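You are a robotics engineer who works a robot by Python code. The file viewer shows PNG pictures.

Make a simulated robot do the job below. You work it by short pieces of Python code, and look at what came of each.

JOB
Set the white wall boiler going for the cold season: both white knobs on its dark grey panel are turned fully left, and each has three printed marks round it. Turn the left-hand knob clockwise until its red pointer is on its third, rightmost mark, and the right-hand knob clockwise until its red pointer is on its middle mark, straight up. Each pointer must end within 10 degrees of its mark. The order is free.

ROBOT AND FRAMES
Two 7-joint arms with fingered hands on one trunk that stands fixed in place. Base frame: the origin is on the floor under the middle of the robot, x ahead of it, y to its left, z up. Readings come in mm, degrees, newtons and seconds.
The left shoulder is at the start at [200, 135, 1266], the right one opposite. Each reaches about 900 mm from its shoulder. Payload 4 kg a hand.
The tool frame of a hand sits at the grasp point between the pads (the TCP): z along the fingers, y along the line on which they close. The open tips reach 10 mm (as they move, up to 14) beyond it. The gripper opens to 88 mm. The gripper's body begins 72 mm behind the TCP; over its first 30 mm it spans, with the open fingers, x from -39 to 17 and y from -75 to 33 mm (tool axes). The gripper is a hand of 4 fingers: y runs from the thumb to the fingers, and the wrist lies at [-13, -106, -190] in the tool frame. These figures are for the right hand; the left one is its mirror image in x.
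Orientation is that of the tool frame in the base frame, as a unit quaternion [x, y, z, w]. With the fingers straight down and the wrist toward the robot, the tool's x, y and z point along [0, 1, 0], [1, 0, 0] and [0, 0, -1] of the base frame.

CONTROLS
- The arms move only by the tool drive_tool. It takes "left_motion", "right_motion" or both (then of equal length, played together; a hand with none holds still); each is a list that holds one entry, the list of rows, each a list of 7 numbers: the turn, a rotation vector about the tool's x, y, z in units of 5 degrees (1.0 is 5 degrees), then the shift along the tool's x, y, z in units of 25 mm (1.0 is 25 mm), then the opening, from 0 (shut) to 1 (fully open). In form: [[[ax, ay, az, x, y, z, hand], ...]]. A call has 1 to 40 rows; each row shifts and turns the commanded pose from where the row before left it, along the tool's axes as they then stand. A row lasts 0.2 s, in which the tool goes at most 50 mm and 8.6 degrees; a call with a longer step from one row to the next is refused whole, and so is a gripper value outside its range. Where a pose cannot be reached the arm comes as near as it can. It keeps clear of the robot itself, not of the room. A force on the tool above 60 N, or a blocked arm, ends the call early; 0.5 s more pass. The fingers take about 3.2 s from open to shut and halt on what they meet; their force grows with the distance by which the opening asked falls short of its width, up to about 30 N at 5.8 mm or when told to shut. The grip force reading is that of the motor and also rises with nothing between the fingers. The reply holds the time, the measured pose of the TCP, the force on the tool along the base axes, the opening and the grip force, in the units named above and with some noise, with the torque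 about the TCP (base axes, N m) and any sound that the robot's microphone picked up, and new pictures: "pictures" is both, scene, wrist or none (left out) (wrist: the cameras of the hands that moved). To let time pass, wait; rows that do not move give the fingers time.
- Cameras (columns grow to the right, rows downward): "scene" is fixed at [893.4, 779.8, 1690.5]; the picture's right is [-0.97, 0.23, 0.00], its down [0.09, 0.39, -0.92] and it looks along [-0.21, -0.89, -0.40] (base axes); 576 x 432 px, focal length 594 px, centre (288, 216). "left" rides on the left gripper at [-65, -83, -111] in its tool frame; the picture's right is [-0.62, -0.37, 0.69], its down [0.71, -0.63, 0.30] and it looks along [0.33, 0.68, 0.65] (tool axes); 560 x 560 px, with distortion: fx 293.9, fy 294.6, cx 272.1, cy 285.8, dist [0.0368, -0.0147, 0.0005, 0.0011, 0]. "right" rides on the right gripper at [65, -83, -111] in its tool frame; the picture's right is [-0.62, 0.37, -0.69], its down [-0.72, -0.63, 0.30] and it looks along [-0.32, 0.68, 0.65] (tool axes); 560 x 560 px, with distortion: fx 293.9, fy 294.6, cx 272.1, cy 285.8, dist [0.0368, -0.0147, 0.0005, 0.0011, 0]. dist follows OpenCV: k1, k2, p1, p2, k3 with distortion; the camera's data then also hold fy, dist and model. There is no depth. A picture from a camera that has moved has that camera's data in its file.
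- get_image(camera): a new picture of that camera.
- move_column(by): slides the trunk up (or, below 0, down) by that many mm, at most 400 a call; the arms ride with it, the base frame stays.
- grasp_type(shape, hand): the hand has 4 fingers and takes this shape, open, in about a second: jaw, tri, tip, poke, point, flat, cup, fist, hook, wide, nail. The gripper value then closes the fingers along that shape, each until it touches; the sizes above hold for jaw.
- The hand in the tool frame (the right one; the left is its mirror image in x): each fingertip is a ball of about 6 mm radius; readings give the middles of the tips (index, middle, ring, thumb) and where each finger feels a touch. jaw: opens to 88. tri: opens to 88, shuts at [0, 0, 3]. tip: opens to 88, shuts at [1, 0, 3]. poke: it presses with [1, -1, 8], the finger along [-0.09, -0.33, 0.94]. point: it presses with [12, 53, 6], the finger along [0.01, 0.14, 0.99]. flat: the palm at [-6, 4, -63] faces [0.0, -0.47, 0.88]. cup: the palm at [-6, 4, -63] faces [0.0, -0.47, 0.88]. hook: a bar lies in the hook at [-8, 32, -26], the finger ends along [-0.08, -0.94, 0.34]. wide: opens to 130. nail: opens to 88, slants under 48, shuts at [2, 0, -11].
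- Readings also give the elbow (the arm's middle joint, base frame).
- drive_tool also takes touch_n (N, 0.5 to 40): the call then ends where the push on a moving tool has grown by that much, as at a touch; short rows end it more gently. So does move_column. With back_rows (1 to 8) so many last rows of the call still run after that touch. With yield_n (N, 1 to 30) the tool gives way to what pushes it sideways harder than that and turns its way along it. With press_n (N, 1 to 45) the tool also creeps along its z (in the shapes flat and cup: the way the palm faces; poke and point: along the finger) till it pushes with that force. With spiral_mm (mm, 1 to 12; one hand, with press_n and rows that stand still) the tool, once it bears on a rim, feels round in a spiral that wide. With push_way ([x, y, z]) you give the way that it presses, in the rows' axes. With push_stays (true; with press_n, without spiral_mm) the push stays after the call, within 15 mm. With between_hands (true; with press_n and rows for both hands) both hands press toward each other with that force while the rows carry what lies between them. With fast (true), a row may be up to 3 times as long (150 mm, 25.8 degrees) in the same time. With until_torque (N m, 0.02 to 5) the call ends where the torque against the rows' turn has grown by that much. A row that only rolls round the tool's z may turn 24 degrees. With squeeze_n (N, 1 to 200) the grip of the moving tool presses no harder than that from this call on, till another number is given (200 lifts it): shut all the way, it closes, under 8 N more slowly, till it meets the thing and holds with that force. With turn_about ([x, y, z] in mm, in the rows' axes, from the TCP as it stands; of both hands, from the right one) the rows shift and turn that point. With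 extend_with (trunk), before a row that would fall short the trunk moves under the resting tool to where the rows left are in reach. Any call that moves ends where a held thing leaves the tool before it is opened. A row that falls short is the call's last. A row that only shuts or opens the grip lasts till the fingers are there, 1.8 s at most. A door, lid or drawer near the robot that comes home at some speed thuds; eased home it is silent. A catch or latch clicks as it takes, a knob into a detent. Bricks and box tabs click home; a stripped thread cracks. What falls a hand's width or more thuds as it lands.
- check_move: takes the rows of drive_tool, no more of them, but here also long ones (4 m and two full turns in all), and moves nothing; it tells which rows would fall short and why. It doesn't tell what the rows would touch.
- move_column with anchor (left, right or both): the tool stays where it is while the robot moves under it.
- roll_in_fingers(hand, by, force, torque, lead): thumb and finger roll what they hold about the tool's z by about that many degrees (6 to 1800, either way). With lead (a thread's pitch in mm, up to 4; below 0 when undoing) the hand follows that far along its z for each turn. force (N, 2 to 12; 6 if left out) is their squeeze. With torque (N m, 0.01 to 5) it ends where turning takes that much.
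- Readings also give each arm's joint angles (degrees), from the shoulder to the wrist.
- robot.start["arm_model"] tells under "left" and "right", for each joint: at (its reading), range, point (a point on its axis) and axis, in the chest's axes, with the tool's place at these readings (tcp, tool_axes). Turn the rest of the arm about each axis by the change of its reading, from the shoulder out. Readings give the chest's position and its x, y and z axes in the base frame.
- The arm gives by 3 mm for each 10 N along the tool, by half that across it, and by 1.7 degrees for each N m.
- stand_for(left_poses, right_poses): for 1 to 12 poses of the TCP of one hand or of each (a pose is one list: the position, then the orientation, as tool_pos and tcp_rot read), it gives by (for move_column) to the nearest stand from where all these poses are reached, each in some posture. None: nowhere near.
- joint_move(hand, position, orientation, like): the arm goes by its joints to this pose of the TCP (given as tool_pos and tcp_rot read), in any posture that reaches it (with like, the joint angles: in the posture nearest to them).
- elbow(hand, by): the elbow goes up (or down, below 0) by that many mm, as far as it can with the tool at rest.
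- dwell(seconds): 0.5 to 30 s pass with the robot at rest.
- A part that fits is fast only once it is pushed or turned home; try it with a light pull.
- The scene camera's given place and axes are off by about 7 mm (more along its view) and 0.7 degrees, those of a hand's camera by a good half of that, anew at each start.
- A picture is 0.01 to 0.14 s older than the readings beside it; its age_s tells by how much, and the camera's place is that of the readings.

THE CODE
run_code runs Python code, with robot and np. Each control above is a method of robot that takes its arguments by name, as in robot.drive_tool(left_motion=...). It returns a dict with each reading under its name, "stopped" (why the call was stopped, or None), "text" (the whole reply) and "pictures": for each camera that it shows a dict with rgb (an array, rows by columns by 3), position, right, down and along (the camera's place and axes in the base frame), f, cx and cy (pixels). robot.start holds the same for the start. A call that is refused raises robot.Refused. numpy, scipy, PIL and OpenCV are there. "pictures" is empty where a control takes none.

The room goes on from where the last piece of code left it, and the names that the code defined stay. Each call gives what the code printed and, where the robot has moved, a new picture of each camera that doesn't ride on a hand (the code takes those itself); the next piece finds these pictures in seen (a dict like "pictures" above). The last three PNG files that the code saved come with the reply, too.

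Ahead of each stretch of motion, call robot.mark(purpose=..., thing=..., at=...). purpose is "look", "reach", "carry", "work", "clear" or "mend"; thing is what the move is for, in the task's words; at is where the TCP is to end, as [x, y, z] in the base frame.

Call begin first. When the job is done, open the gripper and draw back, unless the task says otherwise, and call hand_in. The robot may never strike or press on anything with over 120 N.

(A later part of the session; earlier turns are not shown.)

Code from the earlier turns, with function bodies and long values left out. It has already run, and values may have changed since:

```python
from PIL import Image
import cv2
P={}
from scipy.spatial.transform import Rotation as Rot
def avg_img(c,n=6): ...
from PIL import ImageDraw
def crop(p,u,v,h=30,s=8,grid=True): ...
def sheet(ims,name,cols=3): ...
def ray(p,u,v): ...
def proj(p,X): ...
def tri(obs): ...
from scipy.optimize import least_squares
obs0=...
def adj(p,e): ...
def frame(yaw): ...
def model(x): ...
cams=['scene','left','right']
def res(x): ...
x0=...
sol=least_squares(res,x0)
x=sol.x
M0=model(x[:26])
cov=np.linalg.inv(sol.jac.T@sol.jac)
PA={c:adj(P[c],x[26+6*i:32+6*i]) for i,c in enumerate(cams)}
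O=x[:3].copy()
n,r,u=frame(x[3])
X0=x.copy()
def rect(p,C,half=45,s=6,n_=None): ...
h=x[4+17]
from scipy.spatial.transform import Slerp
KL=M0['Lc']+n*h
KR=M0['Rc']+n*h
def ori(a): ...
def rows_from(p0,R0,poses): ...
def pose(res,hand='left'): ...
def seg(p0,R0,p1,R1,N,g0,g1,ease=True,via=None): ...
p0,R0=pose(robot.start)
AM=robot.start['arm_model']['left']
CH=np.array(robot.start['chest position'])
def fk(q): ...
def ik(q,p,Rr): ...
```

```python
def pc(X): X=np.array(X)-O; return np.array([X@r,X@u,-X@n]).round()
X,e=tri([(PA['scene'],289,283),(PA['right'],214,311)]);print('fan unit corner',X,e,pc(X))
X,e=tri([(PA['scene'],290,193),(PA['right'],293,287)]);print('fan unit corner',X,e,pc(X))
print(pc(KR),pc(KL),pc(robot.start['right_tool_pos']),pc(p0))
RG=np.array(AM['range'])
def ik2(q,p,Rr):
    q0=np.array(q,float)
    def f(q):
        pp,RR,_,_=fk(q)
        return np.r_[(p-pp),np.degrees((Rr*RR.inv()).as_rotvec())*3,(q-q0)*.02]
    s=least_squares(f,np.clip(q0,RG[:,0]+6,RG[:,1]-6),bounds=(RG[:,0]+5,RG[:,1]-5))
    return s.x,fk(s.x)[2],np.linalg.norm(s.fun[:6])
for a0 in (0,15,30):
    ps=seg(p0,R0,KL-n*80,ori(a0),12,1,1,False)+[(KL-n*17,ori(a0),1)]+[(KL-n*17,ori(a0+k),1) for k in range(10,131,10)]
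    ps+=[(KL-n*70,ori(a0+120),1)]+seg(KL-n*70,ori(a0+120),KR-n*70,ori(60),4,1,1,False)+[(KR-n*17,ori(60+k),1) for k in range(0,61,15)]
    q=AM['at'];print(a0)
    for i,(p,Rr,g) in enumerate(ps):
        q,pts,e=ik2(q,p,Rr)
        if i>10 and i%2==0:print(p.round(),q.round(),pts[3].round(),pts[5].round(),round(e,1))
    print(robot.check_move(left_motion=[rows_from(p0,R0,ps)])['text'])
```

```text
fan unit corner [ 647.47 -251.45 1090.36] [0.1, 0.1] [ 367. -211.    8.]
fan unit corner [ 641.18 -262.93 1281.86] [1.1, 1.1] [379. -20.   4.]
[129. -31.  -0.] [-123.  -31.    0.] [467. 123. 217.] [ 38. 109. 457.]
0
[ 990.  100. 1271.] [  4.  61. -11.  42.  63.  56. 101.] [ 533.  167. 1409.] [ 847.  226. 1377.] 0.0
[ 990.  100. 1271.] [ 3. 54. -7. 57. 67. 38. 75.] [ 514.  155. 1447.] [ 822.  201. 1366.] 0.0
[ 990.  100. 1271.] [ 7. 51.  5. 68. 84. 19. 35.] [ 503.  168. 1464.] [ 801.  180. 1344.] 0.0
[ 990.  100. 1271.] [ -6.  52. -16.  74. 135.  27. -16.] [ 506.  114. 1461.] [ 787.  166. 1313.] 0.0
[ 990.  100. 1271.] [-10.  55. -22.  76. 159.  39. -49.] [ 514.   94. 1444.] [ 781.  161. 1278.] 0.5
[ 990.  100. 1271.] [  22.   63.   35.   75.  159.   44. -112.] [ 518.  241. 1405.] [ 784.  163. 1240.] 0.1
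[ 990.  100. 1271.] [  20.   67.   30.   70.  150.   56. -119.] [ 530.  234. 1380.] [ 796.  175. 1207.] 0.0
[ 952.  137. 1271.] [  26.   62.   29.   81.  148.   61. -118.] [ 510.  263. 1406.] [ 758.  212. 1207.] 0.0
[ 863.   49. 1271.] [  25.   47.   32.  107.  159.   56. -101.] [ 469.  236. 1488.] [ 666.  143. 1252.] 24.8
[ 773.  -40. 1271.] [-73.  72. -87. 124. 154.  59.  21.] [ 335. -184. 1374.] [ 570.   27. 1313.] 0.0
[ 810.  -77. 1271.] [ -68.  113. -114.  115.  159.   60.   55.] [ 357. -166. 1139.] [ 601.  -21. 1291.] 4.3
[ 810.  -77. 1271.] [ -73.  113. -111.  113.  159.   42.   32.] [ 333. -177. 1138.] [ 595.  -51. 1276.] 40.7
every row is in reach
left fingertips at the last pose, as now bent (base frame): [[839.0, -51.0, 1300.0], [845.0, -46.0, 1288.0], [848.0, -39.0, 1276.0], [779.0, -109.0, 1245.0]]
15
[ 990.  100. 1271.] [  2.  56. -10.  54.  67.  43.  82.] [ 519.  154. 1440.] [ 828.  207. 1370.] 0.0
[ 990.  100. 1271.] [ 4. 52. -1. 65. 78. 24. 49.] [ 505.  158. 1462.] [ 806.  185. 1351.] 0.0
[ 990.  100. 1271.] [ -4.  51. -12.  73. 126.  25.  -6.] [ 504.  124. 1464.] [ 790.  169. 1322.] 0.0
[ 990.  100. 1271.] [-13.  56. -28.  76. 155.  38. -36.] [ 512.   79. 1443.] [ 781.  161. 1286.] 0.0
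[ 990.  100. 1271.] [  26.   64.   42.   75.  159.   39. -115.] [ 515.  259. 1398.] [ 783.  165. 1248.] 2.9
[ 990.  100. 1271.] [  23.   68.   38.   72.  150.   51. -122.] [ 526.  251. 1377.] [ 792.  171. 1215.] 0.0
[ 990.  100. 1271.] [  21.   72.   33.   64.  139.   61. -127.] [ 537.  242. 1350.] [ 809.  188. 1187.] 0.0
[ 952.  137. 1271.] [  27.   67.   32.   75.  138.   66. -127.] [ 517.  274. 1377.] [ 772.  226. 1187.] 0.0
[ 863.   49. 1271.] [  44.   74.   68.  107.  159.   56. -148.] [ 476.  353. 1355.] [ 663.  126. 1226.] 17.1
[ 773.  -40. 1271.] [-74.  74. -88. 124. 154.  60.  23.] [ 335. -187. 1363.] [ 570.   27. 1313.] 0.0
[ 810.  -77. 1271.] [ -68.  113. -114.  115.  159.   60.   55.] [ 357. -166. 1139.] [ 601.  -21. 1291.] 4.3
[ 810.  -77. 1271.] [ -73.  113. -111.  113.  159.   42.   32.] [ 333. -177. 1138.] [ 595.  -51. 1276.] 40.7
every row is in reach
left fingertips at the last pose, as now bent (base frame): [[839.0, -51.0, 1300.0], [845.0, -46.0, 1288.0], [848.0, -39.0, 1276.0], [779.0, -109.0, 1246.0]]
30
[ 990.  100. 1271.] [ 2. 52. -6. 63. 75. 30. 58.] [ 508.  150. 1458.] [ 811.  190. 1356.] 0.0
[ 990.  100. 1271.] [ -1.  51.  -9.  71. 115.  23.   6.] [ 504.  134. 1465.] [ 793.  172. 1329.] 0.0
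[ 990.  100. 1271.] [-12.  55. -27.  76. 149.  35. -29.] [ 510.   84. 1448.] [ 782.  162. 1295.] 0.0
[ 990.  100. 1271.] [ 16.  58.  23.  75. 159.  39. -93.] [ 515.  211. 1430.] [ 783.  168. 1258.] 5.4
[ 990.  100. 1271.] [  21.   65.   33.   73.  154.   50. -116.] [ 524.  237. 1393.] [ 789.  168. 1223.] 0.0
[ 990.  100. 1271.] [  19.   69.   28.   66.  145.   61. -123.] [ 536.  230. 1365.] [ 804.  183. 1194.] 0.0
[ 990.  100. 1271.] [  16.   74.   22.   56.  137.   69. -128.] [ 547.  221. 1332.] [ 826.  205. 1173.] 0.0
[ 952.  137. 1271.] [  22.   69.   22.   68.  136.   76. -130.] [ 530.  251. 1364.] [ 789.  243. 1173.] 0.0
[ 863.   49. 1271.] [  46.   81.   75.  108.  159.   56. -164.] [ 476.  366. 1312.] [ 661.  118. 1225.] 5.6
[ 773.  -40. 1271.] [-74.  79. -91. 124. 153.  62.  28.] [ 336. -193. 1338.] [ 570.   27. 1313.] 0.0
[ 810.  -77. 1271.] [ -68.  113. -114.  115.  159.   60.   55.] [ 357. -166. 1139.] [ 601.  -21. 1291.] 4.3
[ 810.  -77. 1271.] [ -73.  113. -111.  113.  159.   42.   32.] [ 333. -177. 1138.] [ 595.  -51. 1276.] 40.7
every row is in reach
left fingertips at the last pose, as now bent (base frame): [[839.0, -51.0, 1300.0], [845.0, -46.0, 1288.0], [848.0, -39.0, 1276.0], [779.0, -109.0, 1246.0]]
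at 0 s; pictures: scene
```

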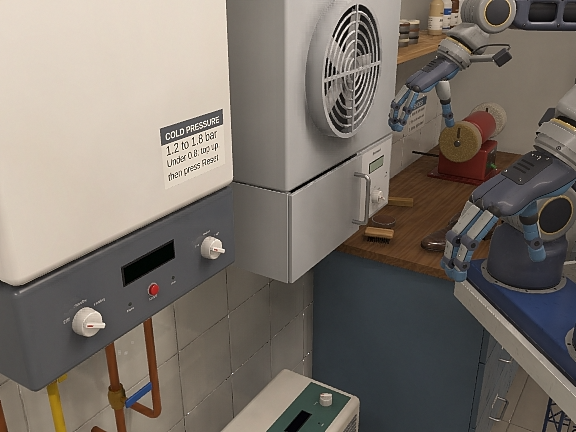

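```python
SH=np.array(AM['point'][1])+CH
def swv(pts):
    w=pts[5]-SH;w/=np.linalg.norm(w);e=pts[3]-SH;e-=w*(e@w)
    up=u-w*(w@u);up/=np.linalg.norm(up);lf=np.cross(up,w)
    return np.degrees(np.arctan2(e@lf,e@up))
def ik3(q,p,Rr,sw):
    def f(q):
        pp,RR,pts,_=fk(q)
        return np.r_[(p-pp),np.degrees((Rr*RR.inv()).as_rotvec())*3,swv(pts)-sw]
    s=least_squares(f,q);return s.x,np.linalg.norm(s.fun)
for dz in (49,0,-150,-300):
  for sw in (-25,0,25,50):
    q=np.array([2,52,-6,63,75,30,58.]);out=[]
    for a in range(0,181,15):
        q,e=ik3(q,KL-n*17-u*dz,ori(a),sw)
        if a%30==0: out.append('%d:(%d|%d %d %d)%s'%(a,q[3],q[4],q[5],q[6],'!' if e>1 else ''))
    print(dz,sw,' '.join(out))
```

```text
49 -25 0:(45|82 59 91) 30:(64|100 39 48) 60:(74|142 35 -12) 90:(75|170 50 -58) 120:(67|177 68 -86) 150:(51|173 80 -109) 180:(12|174 76 -123)!
49 0 0:(45|57 49 96) 30:(64|80 25 47) 60:(74|145 26 -37) 90:(75|164 46 -79) 120:(67|163 65 -102) 150:(51|153 76 -120) 180:(12|174 76 -123)!
49 25 0:(45|26 43 106) 30:(64|39 13 69) 60:(74|-18 -18 104) 90:(75|-18 -42 78) 120:(67|-30 -59 62) 150:(51|-46 -70 50) 180:(12|-72 -72 50)!
49 50 0:(45|-7 41 121) 30:(64|-43 13 133) 60:(74|-167 17 230) 90:(75|-198 36 234) 120:(67|-222 50 227) 150:(51|-245 60 223) 180:(12|-185 76 236)!
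0 -25 0:(41|78 61 98) 30:(62|93 40 56) 60:(73|135 33 -5) 90:(76|166 46 -55) 120:(70|175 65 -85) 150:(55|171 78 -107) 180:(23|161 80 -124)
0 0 0:(41|52 53 102) 30:(62|69 26 60) 60:(73|137 22 -29) 90:(76|163 42 -77) 120:(70|162 62 -101) 150:(55|152 75 -119) 180:(23|138 77 -128)
0 25 0:(41|23 47 112) 30:(62|25 16 85) 60:(73|162 13 -75) 90:(76|163 37 -102) 120:(70|150 56 -117) 150:(55|134 67 -129) 180:(23|114 73 -132)
0 50 0:(41|-8 46 124) 30:(62|-39 18 131) 60:(73|-151 15 217) 90:(76|-193 33 230) 120:(70|-219 47 226) 150:(55|-243 57 222) 180:(23|-269 68 226)
-150 -25 0:(12|62 70 124)! 30:(44|69 48 86) 60:(63|99 28 31) 90:(70|150 33 -39) 120:(68|167 52 -77) 150:(57|167 68 -100) 180:(31|158 75 -116)
-150 0 0:(12|37 68 126)! 30:(44|40 40 94) 60:(63|78 14 32) 90:(70|154 26 -66) 120:(68|159 48 -95) 150:(57|150 64 -112) 180:(31|136 71 -122)
-150 25 0:(12|10 67 129)! 30:(44|6 36 108) 60:(63|-9 5 100) 90:(70|-11 -21 76) 120:(68|-27 -41 65) 150:(57|-45 -56 55) 180:(31|-65 -65 52)
-150 50 0:(12|-15 67 132)! 30:(44|-29 38 124) 60:(63|-81 16 151) 90:(70|-170 20 213) 120:(68|-210 34 224) 150:(57|-240 46 225) 180:(31|-269 58 231)
-300 -25 0:(12|61 66 131)! 30:(12|47 57 112)! 60:(22|52 42 85) 90:(48|104 21 7) 120:(52|151 34 -59) 150:(41|158 50 -87) 180:(12|163 55 -101)!
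-300 0 0:(12|35 64 133)! 30:(12|21 55 115)! 60:(22|23 39 91) 90:(48|85 10 4) 120:(52|146 28 -79) 150:(41|142 45 -98) 180:(12|163 55 -101)!
-300 25 0:(12|9 63 136)! 30:(12|-5 55 119)! 60:(22|-7 38 99) 90:(48|-17 2 85) 120:(52|-35 -21 77) 150:(41|-54 -39 72) 180:(12|-80 -49 72)!
-300 50 0:(12|-17 63 140)! 30:(12|-32 56 122)! 60:(22|-37 40 107) 90:(48|-89 12 134) 120:(52|-207 15 226) 150:(41|-251 31 244) 180:(12|-196 55 258)!
at 0 s; pictures: none, as the robot has not moved
```

```python
A0=35
pre=KL-n*62
robot.mark(purpose='reach',thing='left-hand knob',at=[float(v) for v in pre])
res=robot.grasp_type(shape='tri',hand='left');print(res['left_fingertips'])
p0,R0=pose(res)
ps=seg(p0,R0,pre,ori(A0),18,1,.68,via=KL-n*200+r*40+u*20)
rows=rows_from(p0,R0,ps);a=np.array(rows);print(np.linalg.norm(a[:,:3],axis=1).max()*5,np.linalg.norm(a[:,3:6],axis=1).max()*25)
ck=robot.check_move(left_motion=[rows])['text'];print(ck)
if ck.startswith('every row'):
    res=robot.drive_tool(left_motion=[rows]);print(res['text'])
    L1=avg_img('left');S1=avg_img('scene');res1=res
    Image.fromarray(L1['rgb']).resize((1120,1120),Image.LANCZOS).save('left.png')
```

```text
[[-6.4, 49.4, 2.5], [7.5, 49.8, 2.9], [20.6, -7.0, -42.1], [-0.1, -50.0, 1.3]]
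7.846238593393054 36.57673784661012
every row is in reach
left fingertips at the last pose, as now bent (base frame): [[982.0, 152.0, 1235.0], [975.0, 144.0, 1226.0], [912.0, 145.0, 1265.0], [937.0, 109.0, 1312.0]]
time: 5.6
left_tool_pos: [956.6, 130.7, 1270.4]
left_tcp_rot: [-0.059, 0.705, -0.543, 0.452]
left_contact_force: [-0.2, 0.5, 0.5]
left_wrist_torque: [-0.04, -0.01, -0.01]
left_opening: 61.3
left_grip_force: 0.0
left_shape: tri
left_fingertips: [[-6.9, 35.8, 3.7], [5.8, 36.2, 3.8], [21.4, -5.9, -46.0], [-0.2, -37.2, 3.3]]
left_joint angles: [9.8, 46.3, 3.1, 75.6, 84.9, 24.4, 36.4]
left_elbow: [482.0, 180.8, 1491.3]
right_tool_pos: [428.8, -172.6, 1424.5]
right_tcp_rot: [0.707, 0.708, -0.002, 0.0]
right_contact_force: [-0.2, -0.3, 0.1]
right_wrist_torque: [0.0, -0.02, 0.03]
right_opening: 87.7
right_grip_force: 0.1
right_shape: jaw
right_fingertips: [[6.0, 49.0, 1.8], [-9.1, 50.2, 2.8], [-23.5, 50.1, -0.2], [-0.4, -50.2, 1.1]]
right_joint angles: [-4.3, -38.9, -10.8, 126.7, -3.6, 54.9, -5.3]
right_elbow: [2.0, -159.8, 1569.3]
left joints allow a turn about the tool's z of: [0.0, -60.0]
trunk travel left (down, up): [-721.0, 49.0]
chest position: [202.5, 0.0, 1265.9]
chest axes: [[1.0, 0.0, -0.0012], [0.0, 1.0, 0.0], [0.0012, 0.0, 1.0]]
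at 6 s; pictures: scene, left.png
```

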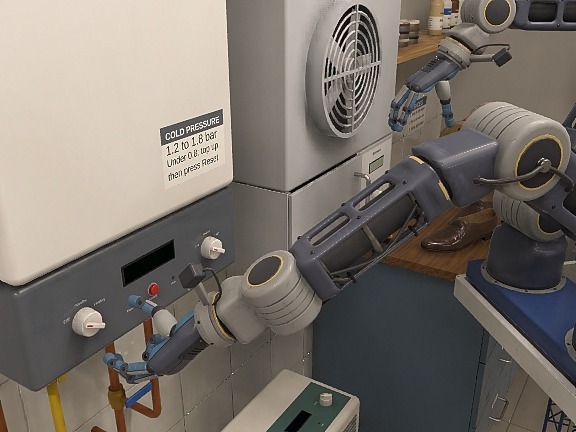

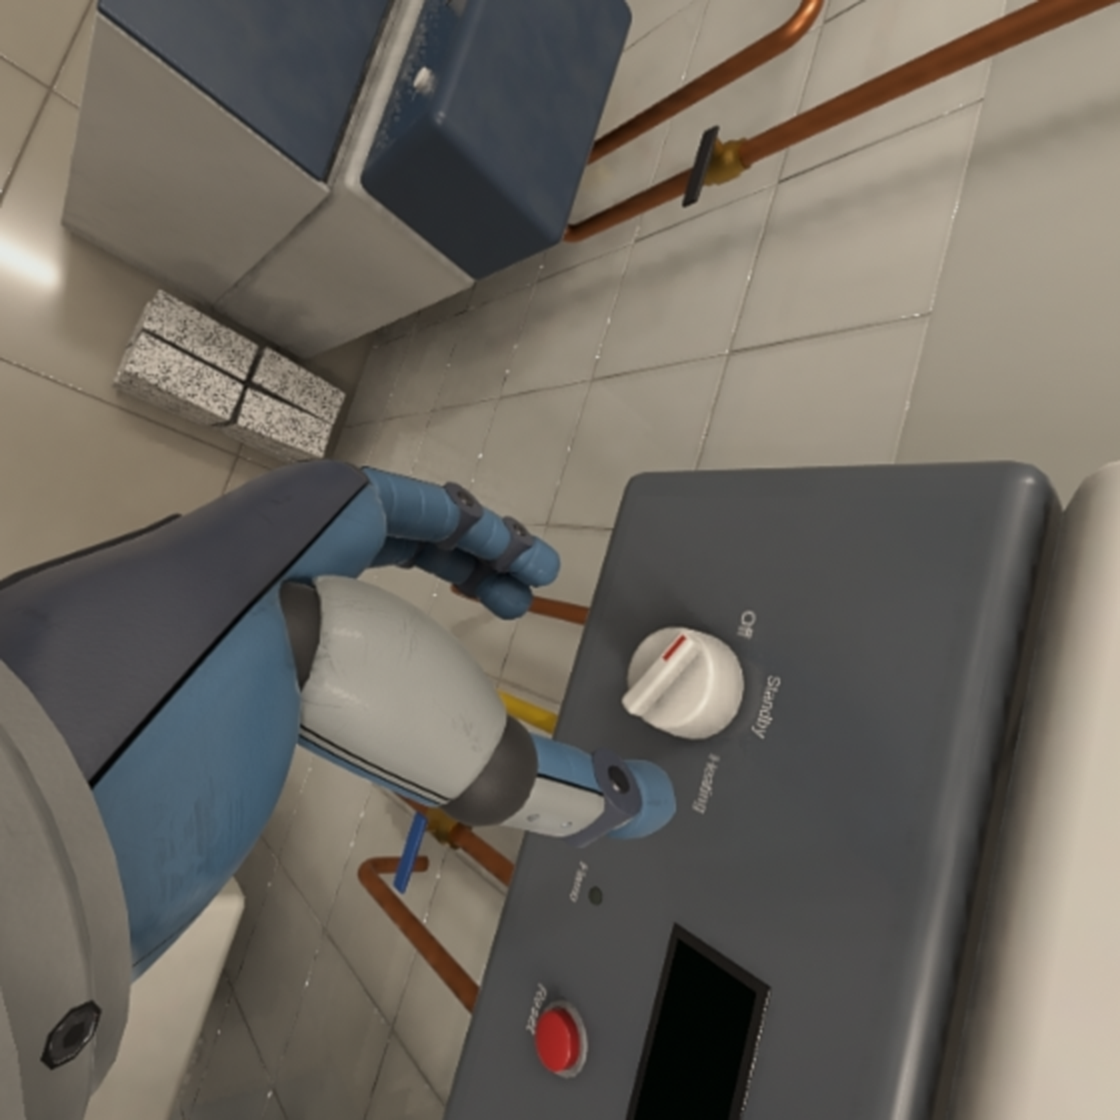

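```python
print({k:v for k,v in L1.items() if k!='rgb'})
sheet([crop(L1,342,341,40,6),crop(L1,360,478,40,6),crop(L1,290,485,60,4),crop(L1,260,288,30,8),crop(L1,315,398,30,8),crop(S1,120,330,48,5)],'z.png')
q=adj(L1,X0[32:38])
for k in('dTL','dBL','ledL','btn','Lptr','Lc'):print(k,proj(q,M0[k]))
p1,R1=pose(res1);tips=p1+R1.apply(res1['left_fingertips']);print(proj(q,tips),proj(L1,tips),proj(PA['scene'],tips))
```

```text
{'position': array([ 882.8,  212.7, 1375.4]), 'right': array([ 0.7 , -0.29,  0.66]), 'down': array([-0.46, -0.88,  0.11]), 'along': array([ 0.55, -0.38, -0.75]), 'f': 293.9, 'cx': 272.1, 'cy': 285.8, 'fy': 294.6, 'dist': array([ 0.04, -0.01,  0.  ,  0.  ,  0.  ]), 'model': 'radial', 'age_s': 0.138}
dTL [[393.53 515.23]]
dBL [[341.74 477.62]]
ledL [[299.63 460.32]]
btn [[277.36 538.01]]
Lptr [[343.   329.09]]
Lc [[330.27 342.42]]
[[273.65 281.4 ]
 [260.69 295.91]
 [187.37 354.43]
 [325.83 397.14]] [[272.12 287.03]
 [259.07 301.58]
 [183.78 363.32]
 [324.64 406.52]] [[102.29 361.6 ]
 [109.35 362.29]
 [157.77 342.58]
 [125.97 305.  ]]
at 6 s; pictures: z.png
```

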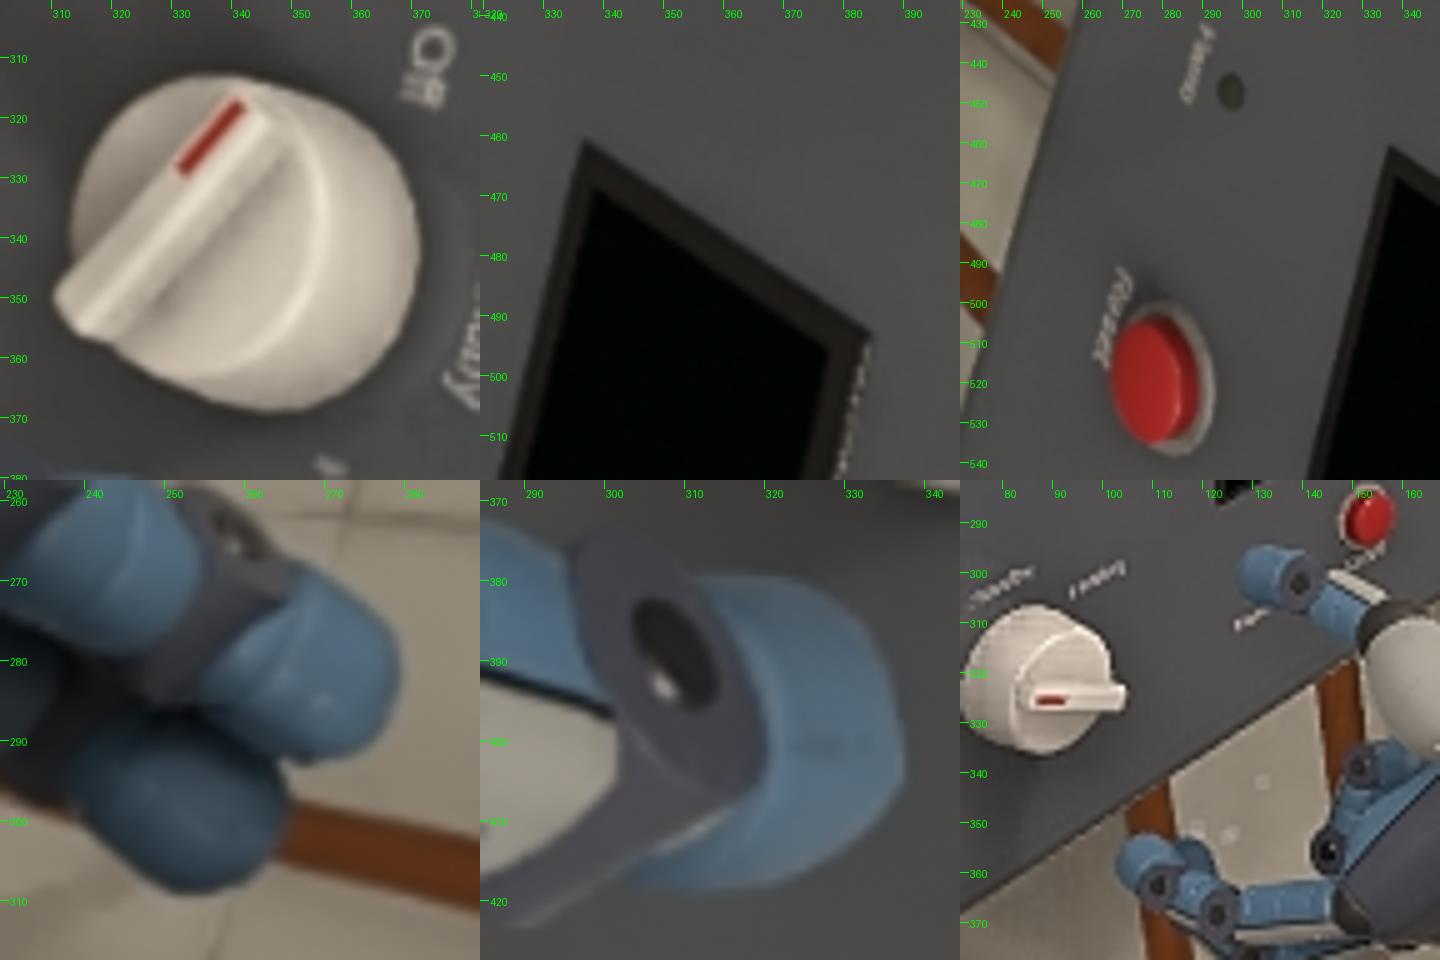

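```python
def adjc(p,e):
    B=np.stack([p['right'],p['down'],p['along']],1)
    return adj(p,np.r_[B@e[:3],B@e[3:]])
views=[(P[c],i,{k:o[c] for k,o in obs0.items() if c in o},.6) for i,c in enumerate(cams)]
views.append((L1,1,{'dBL':(336.6,460.5),'dTL':(383,493.5),'ledL':(297.3,447.3),'btn':(276,519.5),'Lptr':(336.3,323.3),'Lc':(326.8,333.3)},1.))
known=[(L1,1,tips[0],(268.5,281.5),2.5),(L1,1,tips[1],(254.5,298),2.5),(L1,1,tips[3],(321,400),3.5),(S1,0,tips[0],(107.3,357),1.2),(S1,0,tips[3],(131.3,300.3),1.2)]
def resid(x):
    M=model(x[:26]);rr=[];E=x[26:44].reshape(3,6)
    for j,(p,i,o,sg) in enumerate(views):
        q=adjc(p,E[i]);w=x[44+6*j:50+6*j];q=adj(q,w);rr+=list(w[:3]/.5)+list(w[3:]/.1)
        for k in o: rr+=list((proj(q,M[k])[0]-o[k])/sg)
    for p,i,X,uv,sg in known: rr+=list((proj(adjc(p,E[i]),X)[0]-uv)/sg)
    for i in range(3):
        s=1 if i==0 else .55
        rr+=list(E[i,:3]/(np.array([4,4,7])*s))+list(E[i,3:]/(.45*s))
    return np.array(rr)
def fit():
    global O,n,r,u,KL,KR,E,M0,h,xs
    sol=least_squares(resid,np.r_[X0[:26],np.zeros(18+6*len(views))]);x=xs=sol.x
    O=x[:3].copy();n,r,u=frame(x[3]);M0=model(x[:26]);h=x[21];E=x[26:44].reshape(3,6)
    KL=M0['Lc']+n*h;KR=M0['Rc']+n*h
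    print(sol.cost,O,np.degrees(x[3]),x[4:26],E,KL,KR,sep='\n')
fit()
q=adjc(L1,E[1]);print(proj(q,tips),proj(adjc(S1,E[0]),tips))
def circ(C,rad): t=np.linspace(0,2*np.pi,60)[:,None];return C+rad*(np.cos(t)*r+np.sin(t)*u)
def overlay(q,K,hh=40,s=8):
    c=proj(q,K-n*10)[0].round();im=crop(q,*c,hh,s);d=ImageDraw.Draw(im)
    for C,rad in((K,18.5),(K-n*18,16)):
        d.line([tuple(w) for w in (proj(q,circ(C,rad))-c+hh+.5)*s],fill=(0,200,255))
    return im
sheet([overlay(q,KL),overlay(adjc(S1,E[0]),KL,32,10),rect(q,KL,40,8),rect(q,KL-n*h,40,8)],'z.png',2)
p0,R0=pose(res1)
ps=seg(p0,R0,KL-n*16,ori(A0),4,.68,.68)+[(KL-n*16,ori(A0+k),.68) for k in range(6,127,6)]
print(robot.check_move(left_motion=[rows_from(p0,R0,ps)])['text'])
```

```text
18.836160620597756
[ 921.84   -1.65 1295.76]
-45.2721989769679
[  52.81   15.46  -45.11   44.89  -47.04   -0.04  -44.91    4.43  179.7
   39.66  189.02  164.75  100.15    5.39 -125.27  129.83  -30.89   24.55
 -134.06  -25.13  120.33  -25.25]
[[ -0.41  -0.8  -10.74   0.45  -0.12   0.25]
 [  1.33   1.56  -4.73  -0.16   0.14   0.02]
 [ -0.09   0.35   7.18  -0.31   0.02  -0.18]]
[1010.84   86.51 1264.87]
[ 829.6   -93.02 1264.87]
[[269.22 283.64]
 [256.56 297.88]
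 [183.3  356.03]
 [318.93 397.54]] [[107.79 356.52]
 [114.72 357.27]
 [162.69 337.9 ]
 [131.25 300.63]]
every row is in reach
left fingertips at the last pose, as now bent (base frame): [[1005.0, 98.0, 1302.0], [1014.0, 108.0, 1297.0], [980.0, 142.0, 1253.0], [993.0, 86.0, 1230.0]]
at 6 s; pictures: scene, z.png
```

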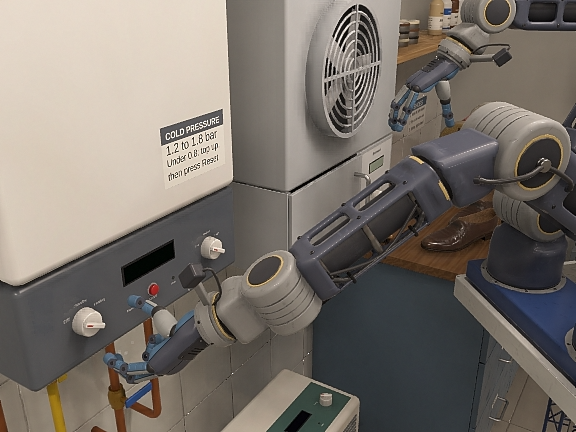

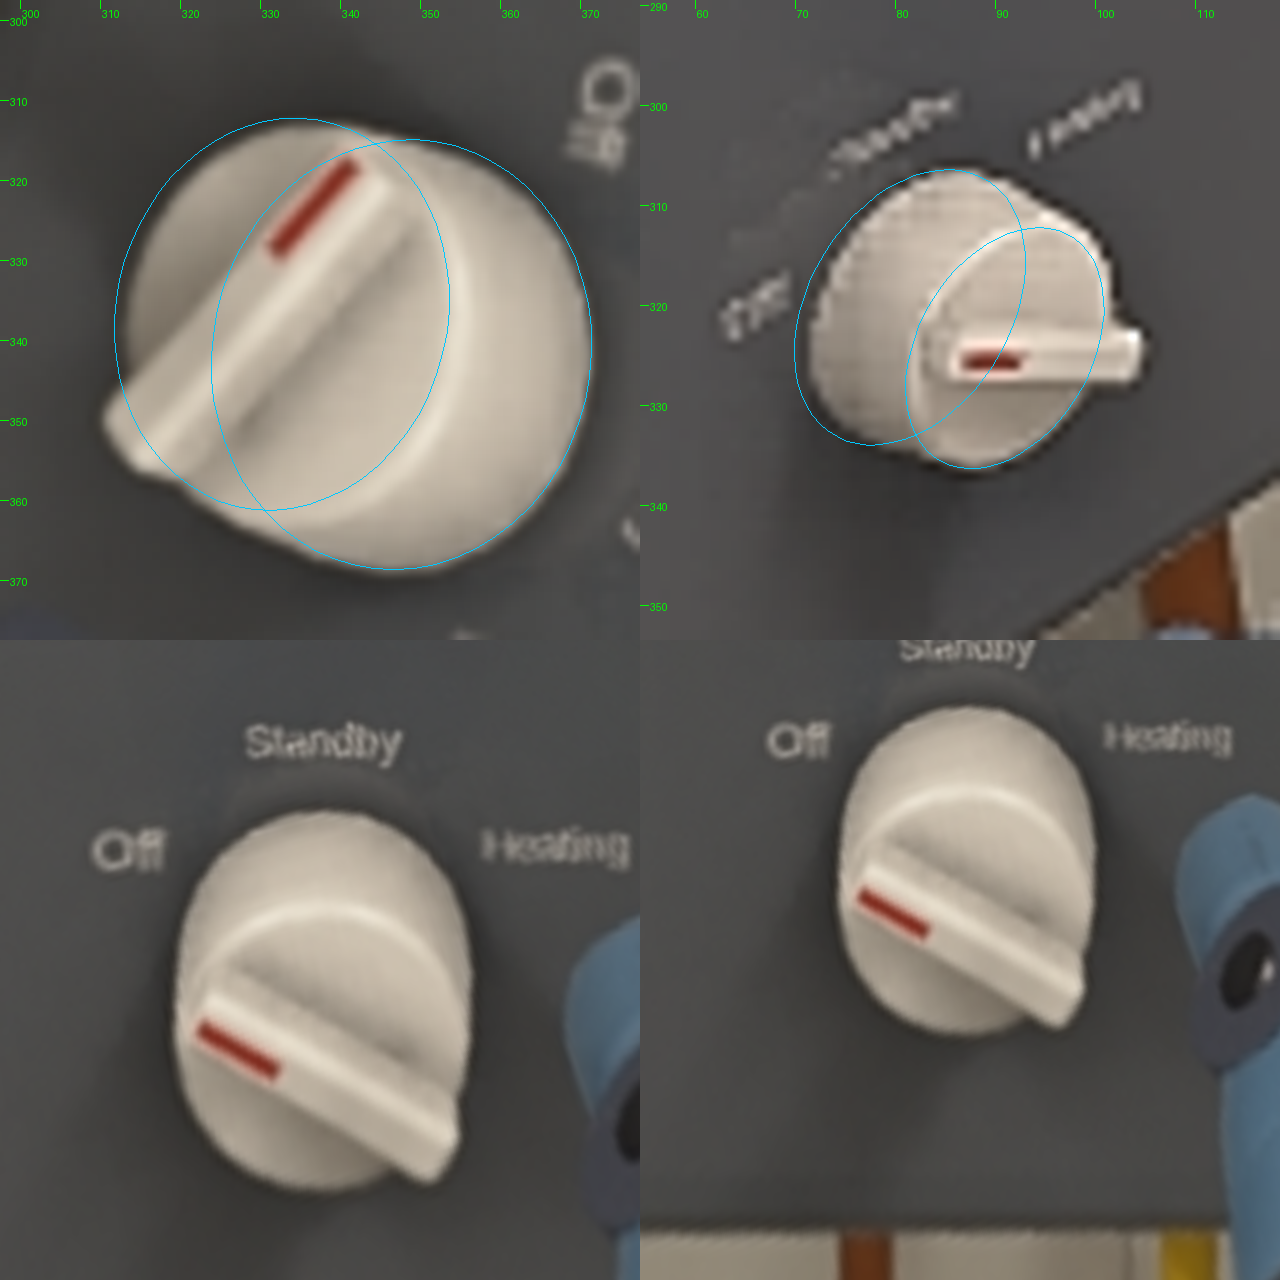

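```python
GL=KL+r*.6-n*14.5
robot.mark(purpose='reach',thing='left-hand knob',at=[float(v) for v in GL])
def show(res):
    print('\n'.join(l for l in res['text'].split('\n') if not l.startswith(('right_','chest axes','trunk'))))
p0,R0=pose(res1)
ps=seg(p0,R0,GL,ori(A0),7,.68,.55,via=GL-n*25)
res=robot.drive_tool(left_motion=[rows_from(p0,R0,ps)],touch_n=5);show(res)
p2,R2=pose(res);print('err',R2.inv().apply(GL-p2),np.degrees((R2.inv()*ori(A0)).as_rotvec()))
if not res['stopped']:
    res=robot.drive_tool(left_motion=[[[0,0,0,0,0,0,0]]*3],squeeze_n=15);show(res)
L2=avg_img('left');S2=avg_img('scene');res2=res
sheet([overlay(adjc(L2,E[1]),KL,80,4),overlay(adjc(S2,E[0]),KL,40,8)],'z.png',2)
```

```text
time: 8.4
left_tool_pos: [999.1, 94.1, 1265.3]
left_tcp_rot: [-0.058, 0.706, -0.543, 0.451]
left_contact_force: [0.5, 1.1, 0.1]
left_wrist_torque: [0.02, 0.01, 0.01]
left_opening: 47.9
left_grip_force: 0.1
left_shape: tri
left_fingertips: [[-7.1, 30.4, 2.6], [7.4, 30.1, 3.9], [20.6, -6.4, -46.9], [0.3, -31.0, 2.9]]
left_joint angles: [3.1, 53.4, -2.3, 62.1, 76.1, 24.7, 51.7]
left_elbow: [510.8, 152.2, 1452.5]
left joints allow a turn about the tool's z of: [0.0, -40.0]
chest position: [202.5, 0.0, 1265.9]
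err [-1.71  1.72 -0.86] [-0.02 -0.38 -0.02]
time: 10.4
left_tool_pos: [999.3, 95.8, 1266.4]
left_tcp_rot: [-0.06, 0.706, -0.543, 0.451]
left_contact_force: [0.0, 0.2, 0.8]
left_mean force: [0.38, 0.48, -0.08]
left_wrist_torque: [0.02, -0.03, 0.0]
left_opening: 25.7
left_grip_force: 15.3
left_shape: tri
left_fingertips: [[-7.6, 19.3, 3.1], [8.4, 19.2, 3.0], [20.8, -5.8, -52.0], [0.1, -19.9, 1.8]]
left_touch: [[-6.2, 16.3, 4.2], [7.7, 16.2, 4.1], -, [0.4, -17.0, 2.5]]
left_joint angles: [3.2, 53.5, -2.3, 62.0, 76.0, 24.7, 51.7]
left_elbow: [509.7, 155.5, 1450.8]
left joints allow a turn about the tool's z of: [0.0, -40.0]
chest position: [203.3, -0.0, 1265.9]
at 10 s; pictures: scene, z.png
```

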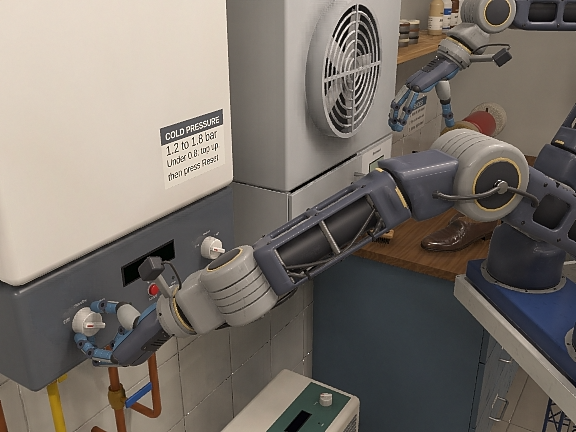

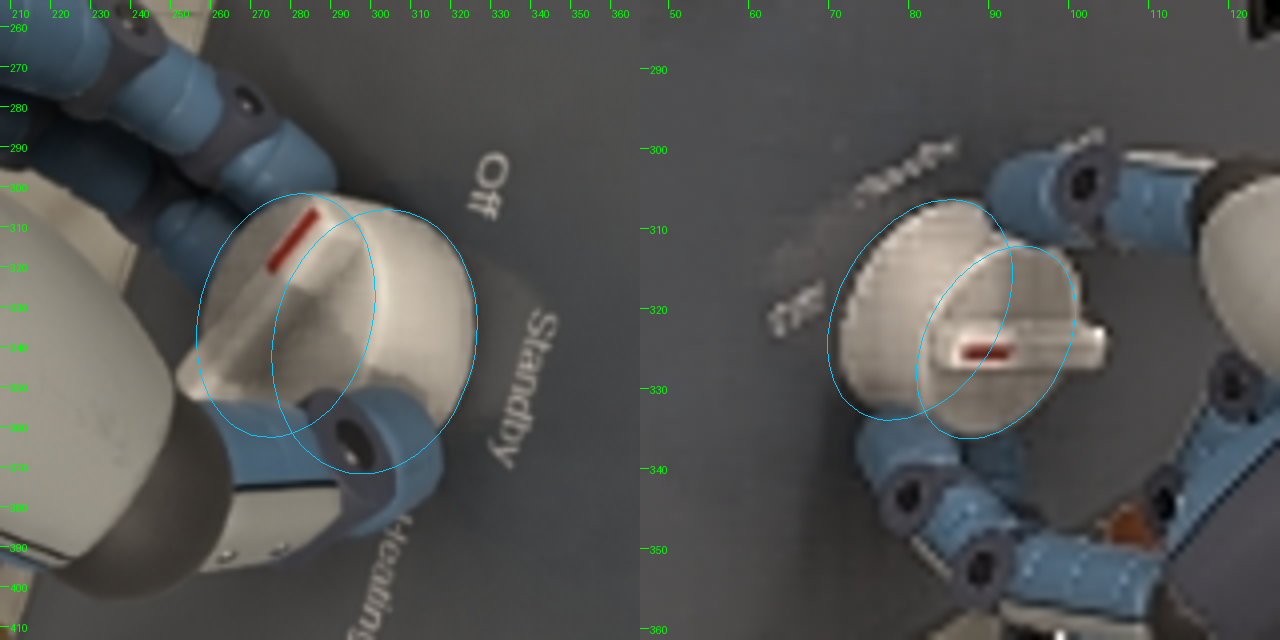

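```python
steps=[2,4]+[6]*18+[4,2];print(sum(steps))
rows=[[0,0,s/5,0,0,0,0] for s in steps]
ck=robot.check_move(left_motion=[rows])['text'];print(ck)
if ck.startswith('every row'):
    robot.mark(purpose='work',thing='left-hand knob',at=[float(v) for v in res2['left_tool_pos']])
    res=robot.drive_tool(left_motion=[rows],until_torque=.5,touch_n=20);show(res)
    L3=avg_img('left');S3=avg_img('scene');res3=res
    p3,R3=pose(res);print(np.degrees((pose(res2)[1].inv()*R3).as_rotvec()))
    sheet([overlay(adjc(L3,E[1]),KL,80,4),overlay(adjc(S3,E[0]),KL,40,8),rect(adjc(L3,E[1]),KL-n*h,40,8),rect(adjc(S3,E[0]),KL-n*h,40,8)],'z.png',2)
```

```text
120
every row is in reach
left fingertips at the last pose, as now bent (base frame): [[1003.0, 95.0, 1286.0], [1013.0, 104.0, 1279.0], [975.0, 144.0, 1251.0], [995.0, 88.0, 1247.0]]
time: 15.3
left_tool_pos: [999.3, 95.9, 1266.1]
left_tcp_rot: [0.58, 0.403, 0.12, 0.697]
left_contact_force: [1.3, 2.9, 0.3]
left_wrist_torque: [-0.06, 0.01, 0.08]
left_opening: 24.4
left_grip_force: 15.2
left_shape: tri
left_fingertips: [[-7.6, 19.3, 3.1], [6.8, 18.7, 4.2], [21.1, -4.2, -56.2], [0.1, -19.9, 1.8]]
left_touch: [[-6.4, 15.3, 3.4], [6.3, 16.0, 3.9], -, [0.2, -17.0, 3.1]]
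left_joint angles: [9.4, 77.0, 7.8, 47.2, 144.6, 72.7, -123.8]
left_elbow: [554.0, 190.0, 1313.8]
left joints allow a turn about the tool's z of: [20.0, -160.0]
chest position: [202.4, -0.1, 1267.4]
heard: click, click
[ -0.02  -0.36 120.12]
at 15 s; pictures: scene, z.png
```

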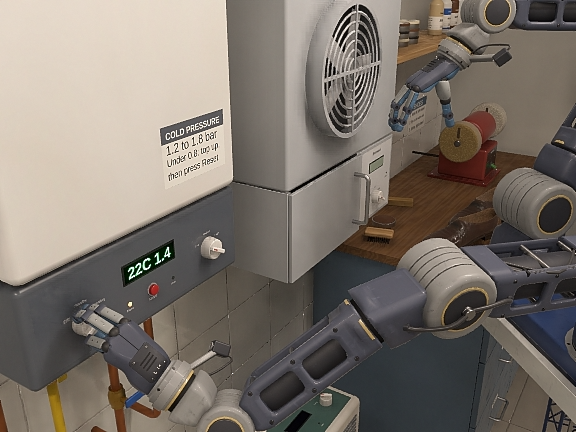

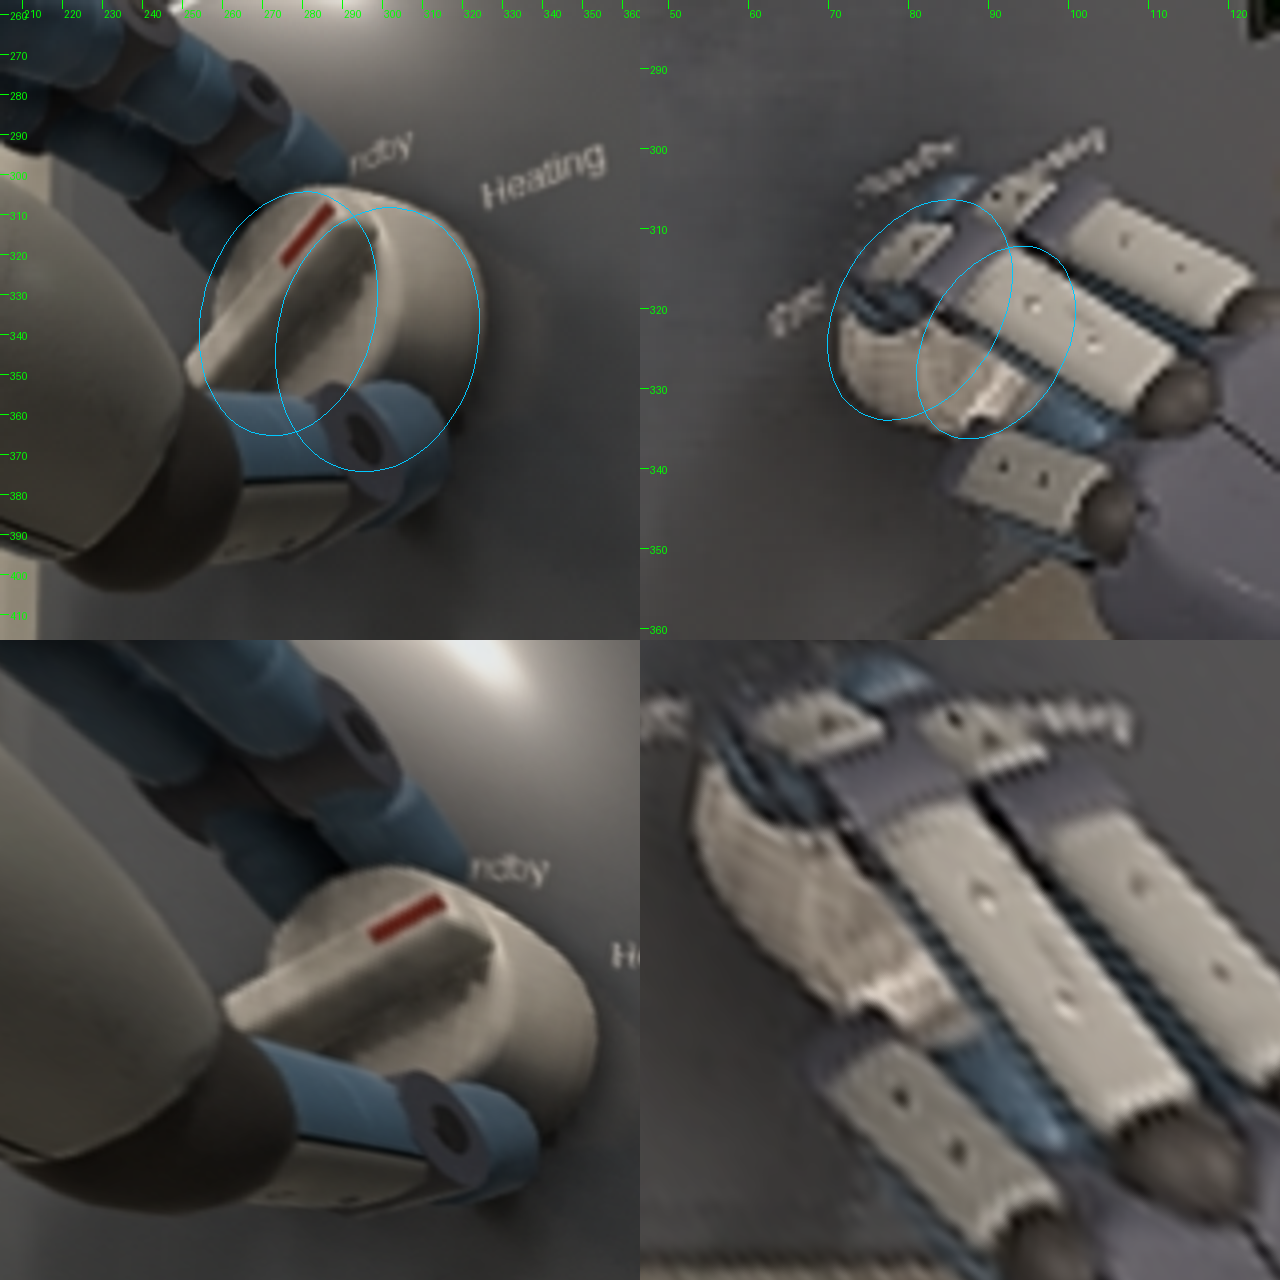

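```python
for sw in (-25,0,25,50,75):
    q=np.array(res3['left_joint angles']);out={}
    for t in np.linspace(0,1,6): q,e=ik3(q,KL+(KR-KL)*t-n*15,ori(150),sw)
    qs=q.copy()
    for rng in (range(150,301,15),range(150,-61,-15)):
        q=qs
        for a in rng:
            q,e=ik3(q,KR-n*15,ori(a),sw)
            if a%30==0: out[a]='%d:(%d %d %d)%s'%(a,q[4],q[5],q[6],'!' if e>1 else '')
    print('L',sw,' '.join(out[k] for k in sorted(out)))
AML,SHL=AM,SH
AM=robot.start['arm_model']['right'];SH=np.array(AM['point'][1])+CH
pr,Rr0=pose(res3,'right')
for a0 in (0,30,60,90,120,150):
    q=np.array(res3['right_joint angles'])
    for p,Rr,g in seg(pr,Rr0,KR-n*15,ori(a0),12,1,1,False,via=KR-n*220): q,pts=ik(q,p,Rr)
    s='R %d: %s %s'%(a0,q.round(),pts[3].round())
    for k in range(10,61,10): q,pts=ik(q,KR-n*15,ori(a0+k))
    print(s,q.round(),pts[3].round(),pc(pts[3]))
AM,SH=AML,SHL
```

```text
L -25 -60:(101 86 120) -30:(96 67 98) 0:(100 46 72) 30:(129 30 25) 60:(175 36 -36) 90:(194 57 -72) 120:(196 80 -96) 150:(188 99 -119) 180:(172 111 -144) 210:(151 114 -171) 240:(131 110 -196) 270:(114 100 -218) 300:(101 86 -239)
L 0 -60:(84 68 119) -30:(79 48 99) 0:(88 26 69) 30:(154 17 -15) 60:(192 38 -72) 90:(194 63 -96) 120:(186 85 -117) 150:(170 99 -140) 180:(150 104 -164) 210:(129 102 -186) 240:(111 95 -205) 270:(95 83 -223) 300:(84 68 -240)
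L 25 -60:(244 -51 -55) -30:(233 -31 -68) 0:(228 -7 -85) 30:(211 18 -89) 60:(203 44 -103) 90:(191 68 -119) 120:(175 85 -138) 150:(154 93 -159) 180:(132 92 -179) 210:(111 86 -195) 240:(93 77 -209) 270:(77 66 -222) 300:(64 51 -235)
L 50 -60:(394 37 -218) -30:(363 21 -211) 0:(284 15 -154) 30:(231 33 -125) 60:(207 54 -129) 90:(187 71 -142) 120:(164 81 -159) 150:(140 82 -177) 180:(117 76 -190) 210:(95 68 -200) 240:(74 60 -207) 270:(55 50 -214) 300:(34 37 -218)
L 75 -60:(352 33 -188) -30:(310 29 -170) 0:(265 35 -150) 30:(232 50 -145) 60:(206 64 -151) 90:(181 73 -165) 120:(155 74 -180) 150:(130 67 -192) 180:(104 58 -198) 210:(78 50 -198) 240:(50 44 -197) 270:(23 39 -195) 300:(-7 33 -188)
R 0: [-14.  38.  11.  88. -74.  58. -67.] [ 444.  -66. 1527.] [  -7.   31.   13.  111. -135.   45.   32.] [ 417. -102. 1556.] [429. 260. 284.]
R 30: [ -7.  33.  16. 101. -98.  43. -24.] [ 423.  -97. 1550.] [   6.   38.   27.  116. -155.   70.   63.] [ 450. -144. 1529.] [435. 233. 231.]
R 60: [   6.   34.   29.  111. -134.   51.   25.] [ 429. -140. 1548.] [  13.   50.   37.  114. -167.   96.   82.] [ 495. -178. 1474.] [427. 178. 175.]
R 90: [ 114. -108.   74.  116.  -16.  -42.   33.] [ 375.  167. 1168.] [ 119. -133.   62.  106.   39.    2.   55.] [ 365.   89. 1034.] [ 332. -262.  456.]
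R 120: [ 114. -118.   75.  114.   13.  -26.   43.] [ 364.  146. 1106.] [ 132. -139.   41.   94.   41.   35.   84.] [ 391.   39. 1011.] [ 349. -284.  403.]
R 150: [ 119. -133.   62.  106.   30.    2.   63.] [ 365.   91. 1035.] [ 134. -132.   39.   81.   37.   58.  111.] [ 418.   55. 1047.] [ 318. -249.  394.]
at 15 s; pictures: none, as the robot has not moved
```

```python
p3,R3=pose(res3);end=p3-n*130
ps=[(p3,R3,.58)]+seg(p3,R3,end,R3,7,.58,1.)
rows=rows_from(p3,R3,ps)
ck=robot.check_move(left_motion=[rows])['text'];print(ck)
if ck.startswith('every row'):
    robot.mark(purpose='clear',thing='left-hand knob',at=[float(v) for v in end])
    res=robot.drive_tool(left_motion=[rows]);show(res);res4=res
    L4=avg_img('left');S4=avg_img('scene')
    sheet([Image.fromarray(L4['rgb']),rect(adjc(L4,E[1]),KL,40,7),rect(adjc(S4,E[0]),KL-n*10,40,7)],'z.png',3)
    pr,Rr0=pose(res,'right')
    for B0 in (0,15,30):
        ps=seg(pr,Rr0,KR-n*62,ori(B0),20,1,.68,via=KR-n*230+r*40+u*20)
        rows=rows_from(pr,Rr0,ps);a=np.array(rows);print(B0,np.linalg.norm(a[:,:3],axis=1).max()*5,np.linalg.norm(a[:,3:6],axis=1).max()*25)
        ps+=[(KR-n*15,ori(B0+k),.5) for k in range(0,67,6)]
        print(robot.check_move(right_motion=[rows_from(pr,Rr0,ps)])['text'])
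    print([pc(p) for p,_,_ in ps[:20:3]])
```

```text
every row is in reach
left fingertips at the last pose, as now bent (base frame): [[911.0, 187.0, 1286.0], [921.0, 195.0, 1280.0], [881.0, 240.0, 1253.0], [904.0, 180.0, 1247.0]]
time: 18.2
left_tool_pos: [906.9, 189.0, 1264.2]
left_tcp_rot: [0.58, 0.403, 0.122, 0.697]
left_contact_force: [-0.6, -0.8, 0.7]
left_wrist_torque: [-0.01, 0.02, 0.03]
left_opening: 83.2
left_grip_force: 0.1
left_shape: tri
left_fingertips: [[-8.1, 50.1, 2.0], [7.1, 49.7, 2.8], [20.9, -5.7, -46.6], [0.4, -50.1, 1.1]]
left_joint angles: [20.1, 64.8, 5.9, 76.0, 140.0, 90.4, -126.3]
left_elbow: [521.5, 248.3, 1382.5]
left joints allow a turn about the tool's z of: [70.0, -210.0]
chest position: [202.2, -0.1, 1267.5]
0 8.233614057189753 34.19169751139505
every row is in reach
right fingertips at the last pose, as now bent (base frame): [[849.0, -54.0, 1243.0], [854.0, -50.0, 1256.0], [856.0, -44.0, 1268.0], [785.0, -116.0, 1288.0]]
15 7.678281179933535 34.191697511395056
every row is in reach
right fingertips at the last pose, as now bent (base frame): [[852.0, -51.0, 1255.0], [855.0, -49.0, 1268.0], [854.0, -46.0, 1282.0], [782.0, -118.0, 1275.0]]
30 7.146918853795901 34.19169751139505
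every row is in reach
right fingertips at the last pose, as now bent (base frame): [[853.0, -50.0, 1268.0], [854.0, -51.0, 1282.0], [850.0, -50.0, 1296.0], [782.0, -119.0, 1262.0]]
[array([459., 124., 226.]), array([377.,  86., 222.]), array([299.,  49., 209.]), array([235.,  19., 187.]), array([185.,  -4., 155.]), array([150., -21., 113.]), array([131., -30.,  68.])]
at 18 s; pictures: scene, z.png
```

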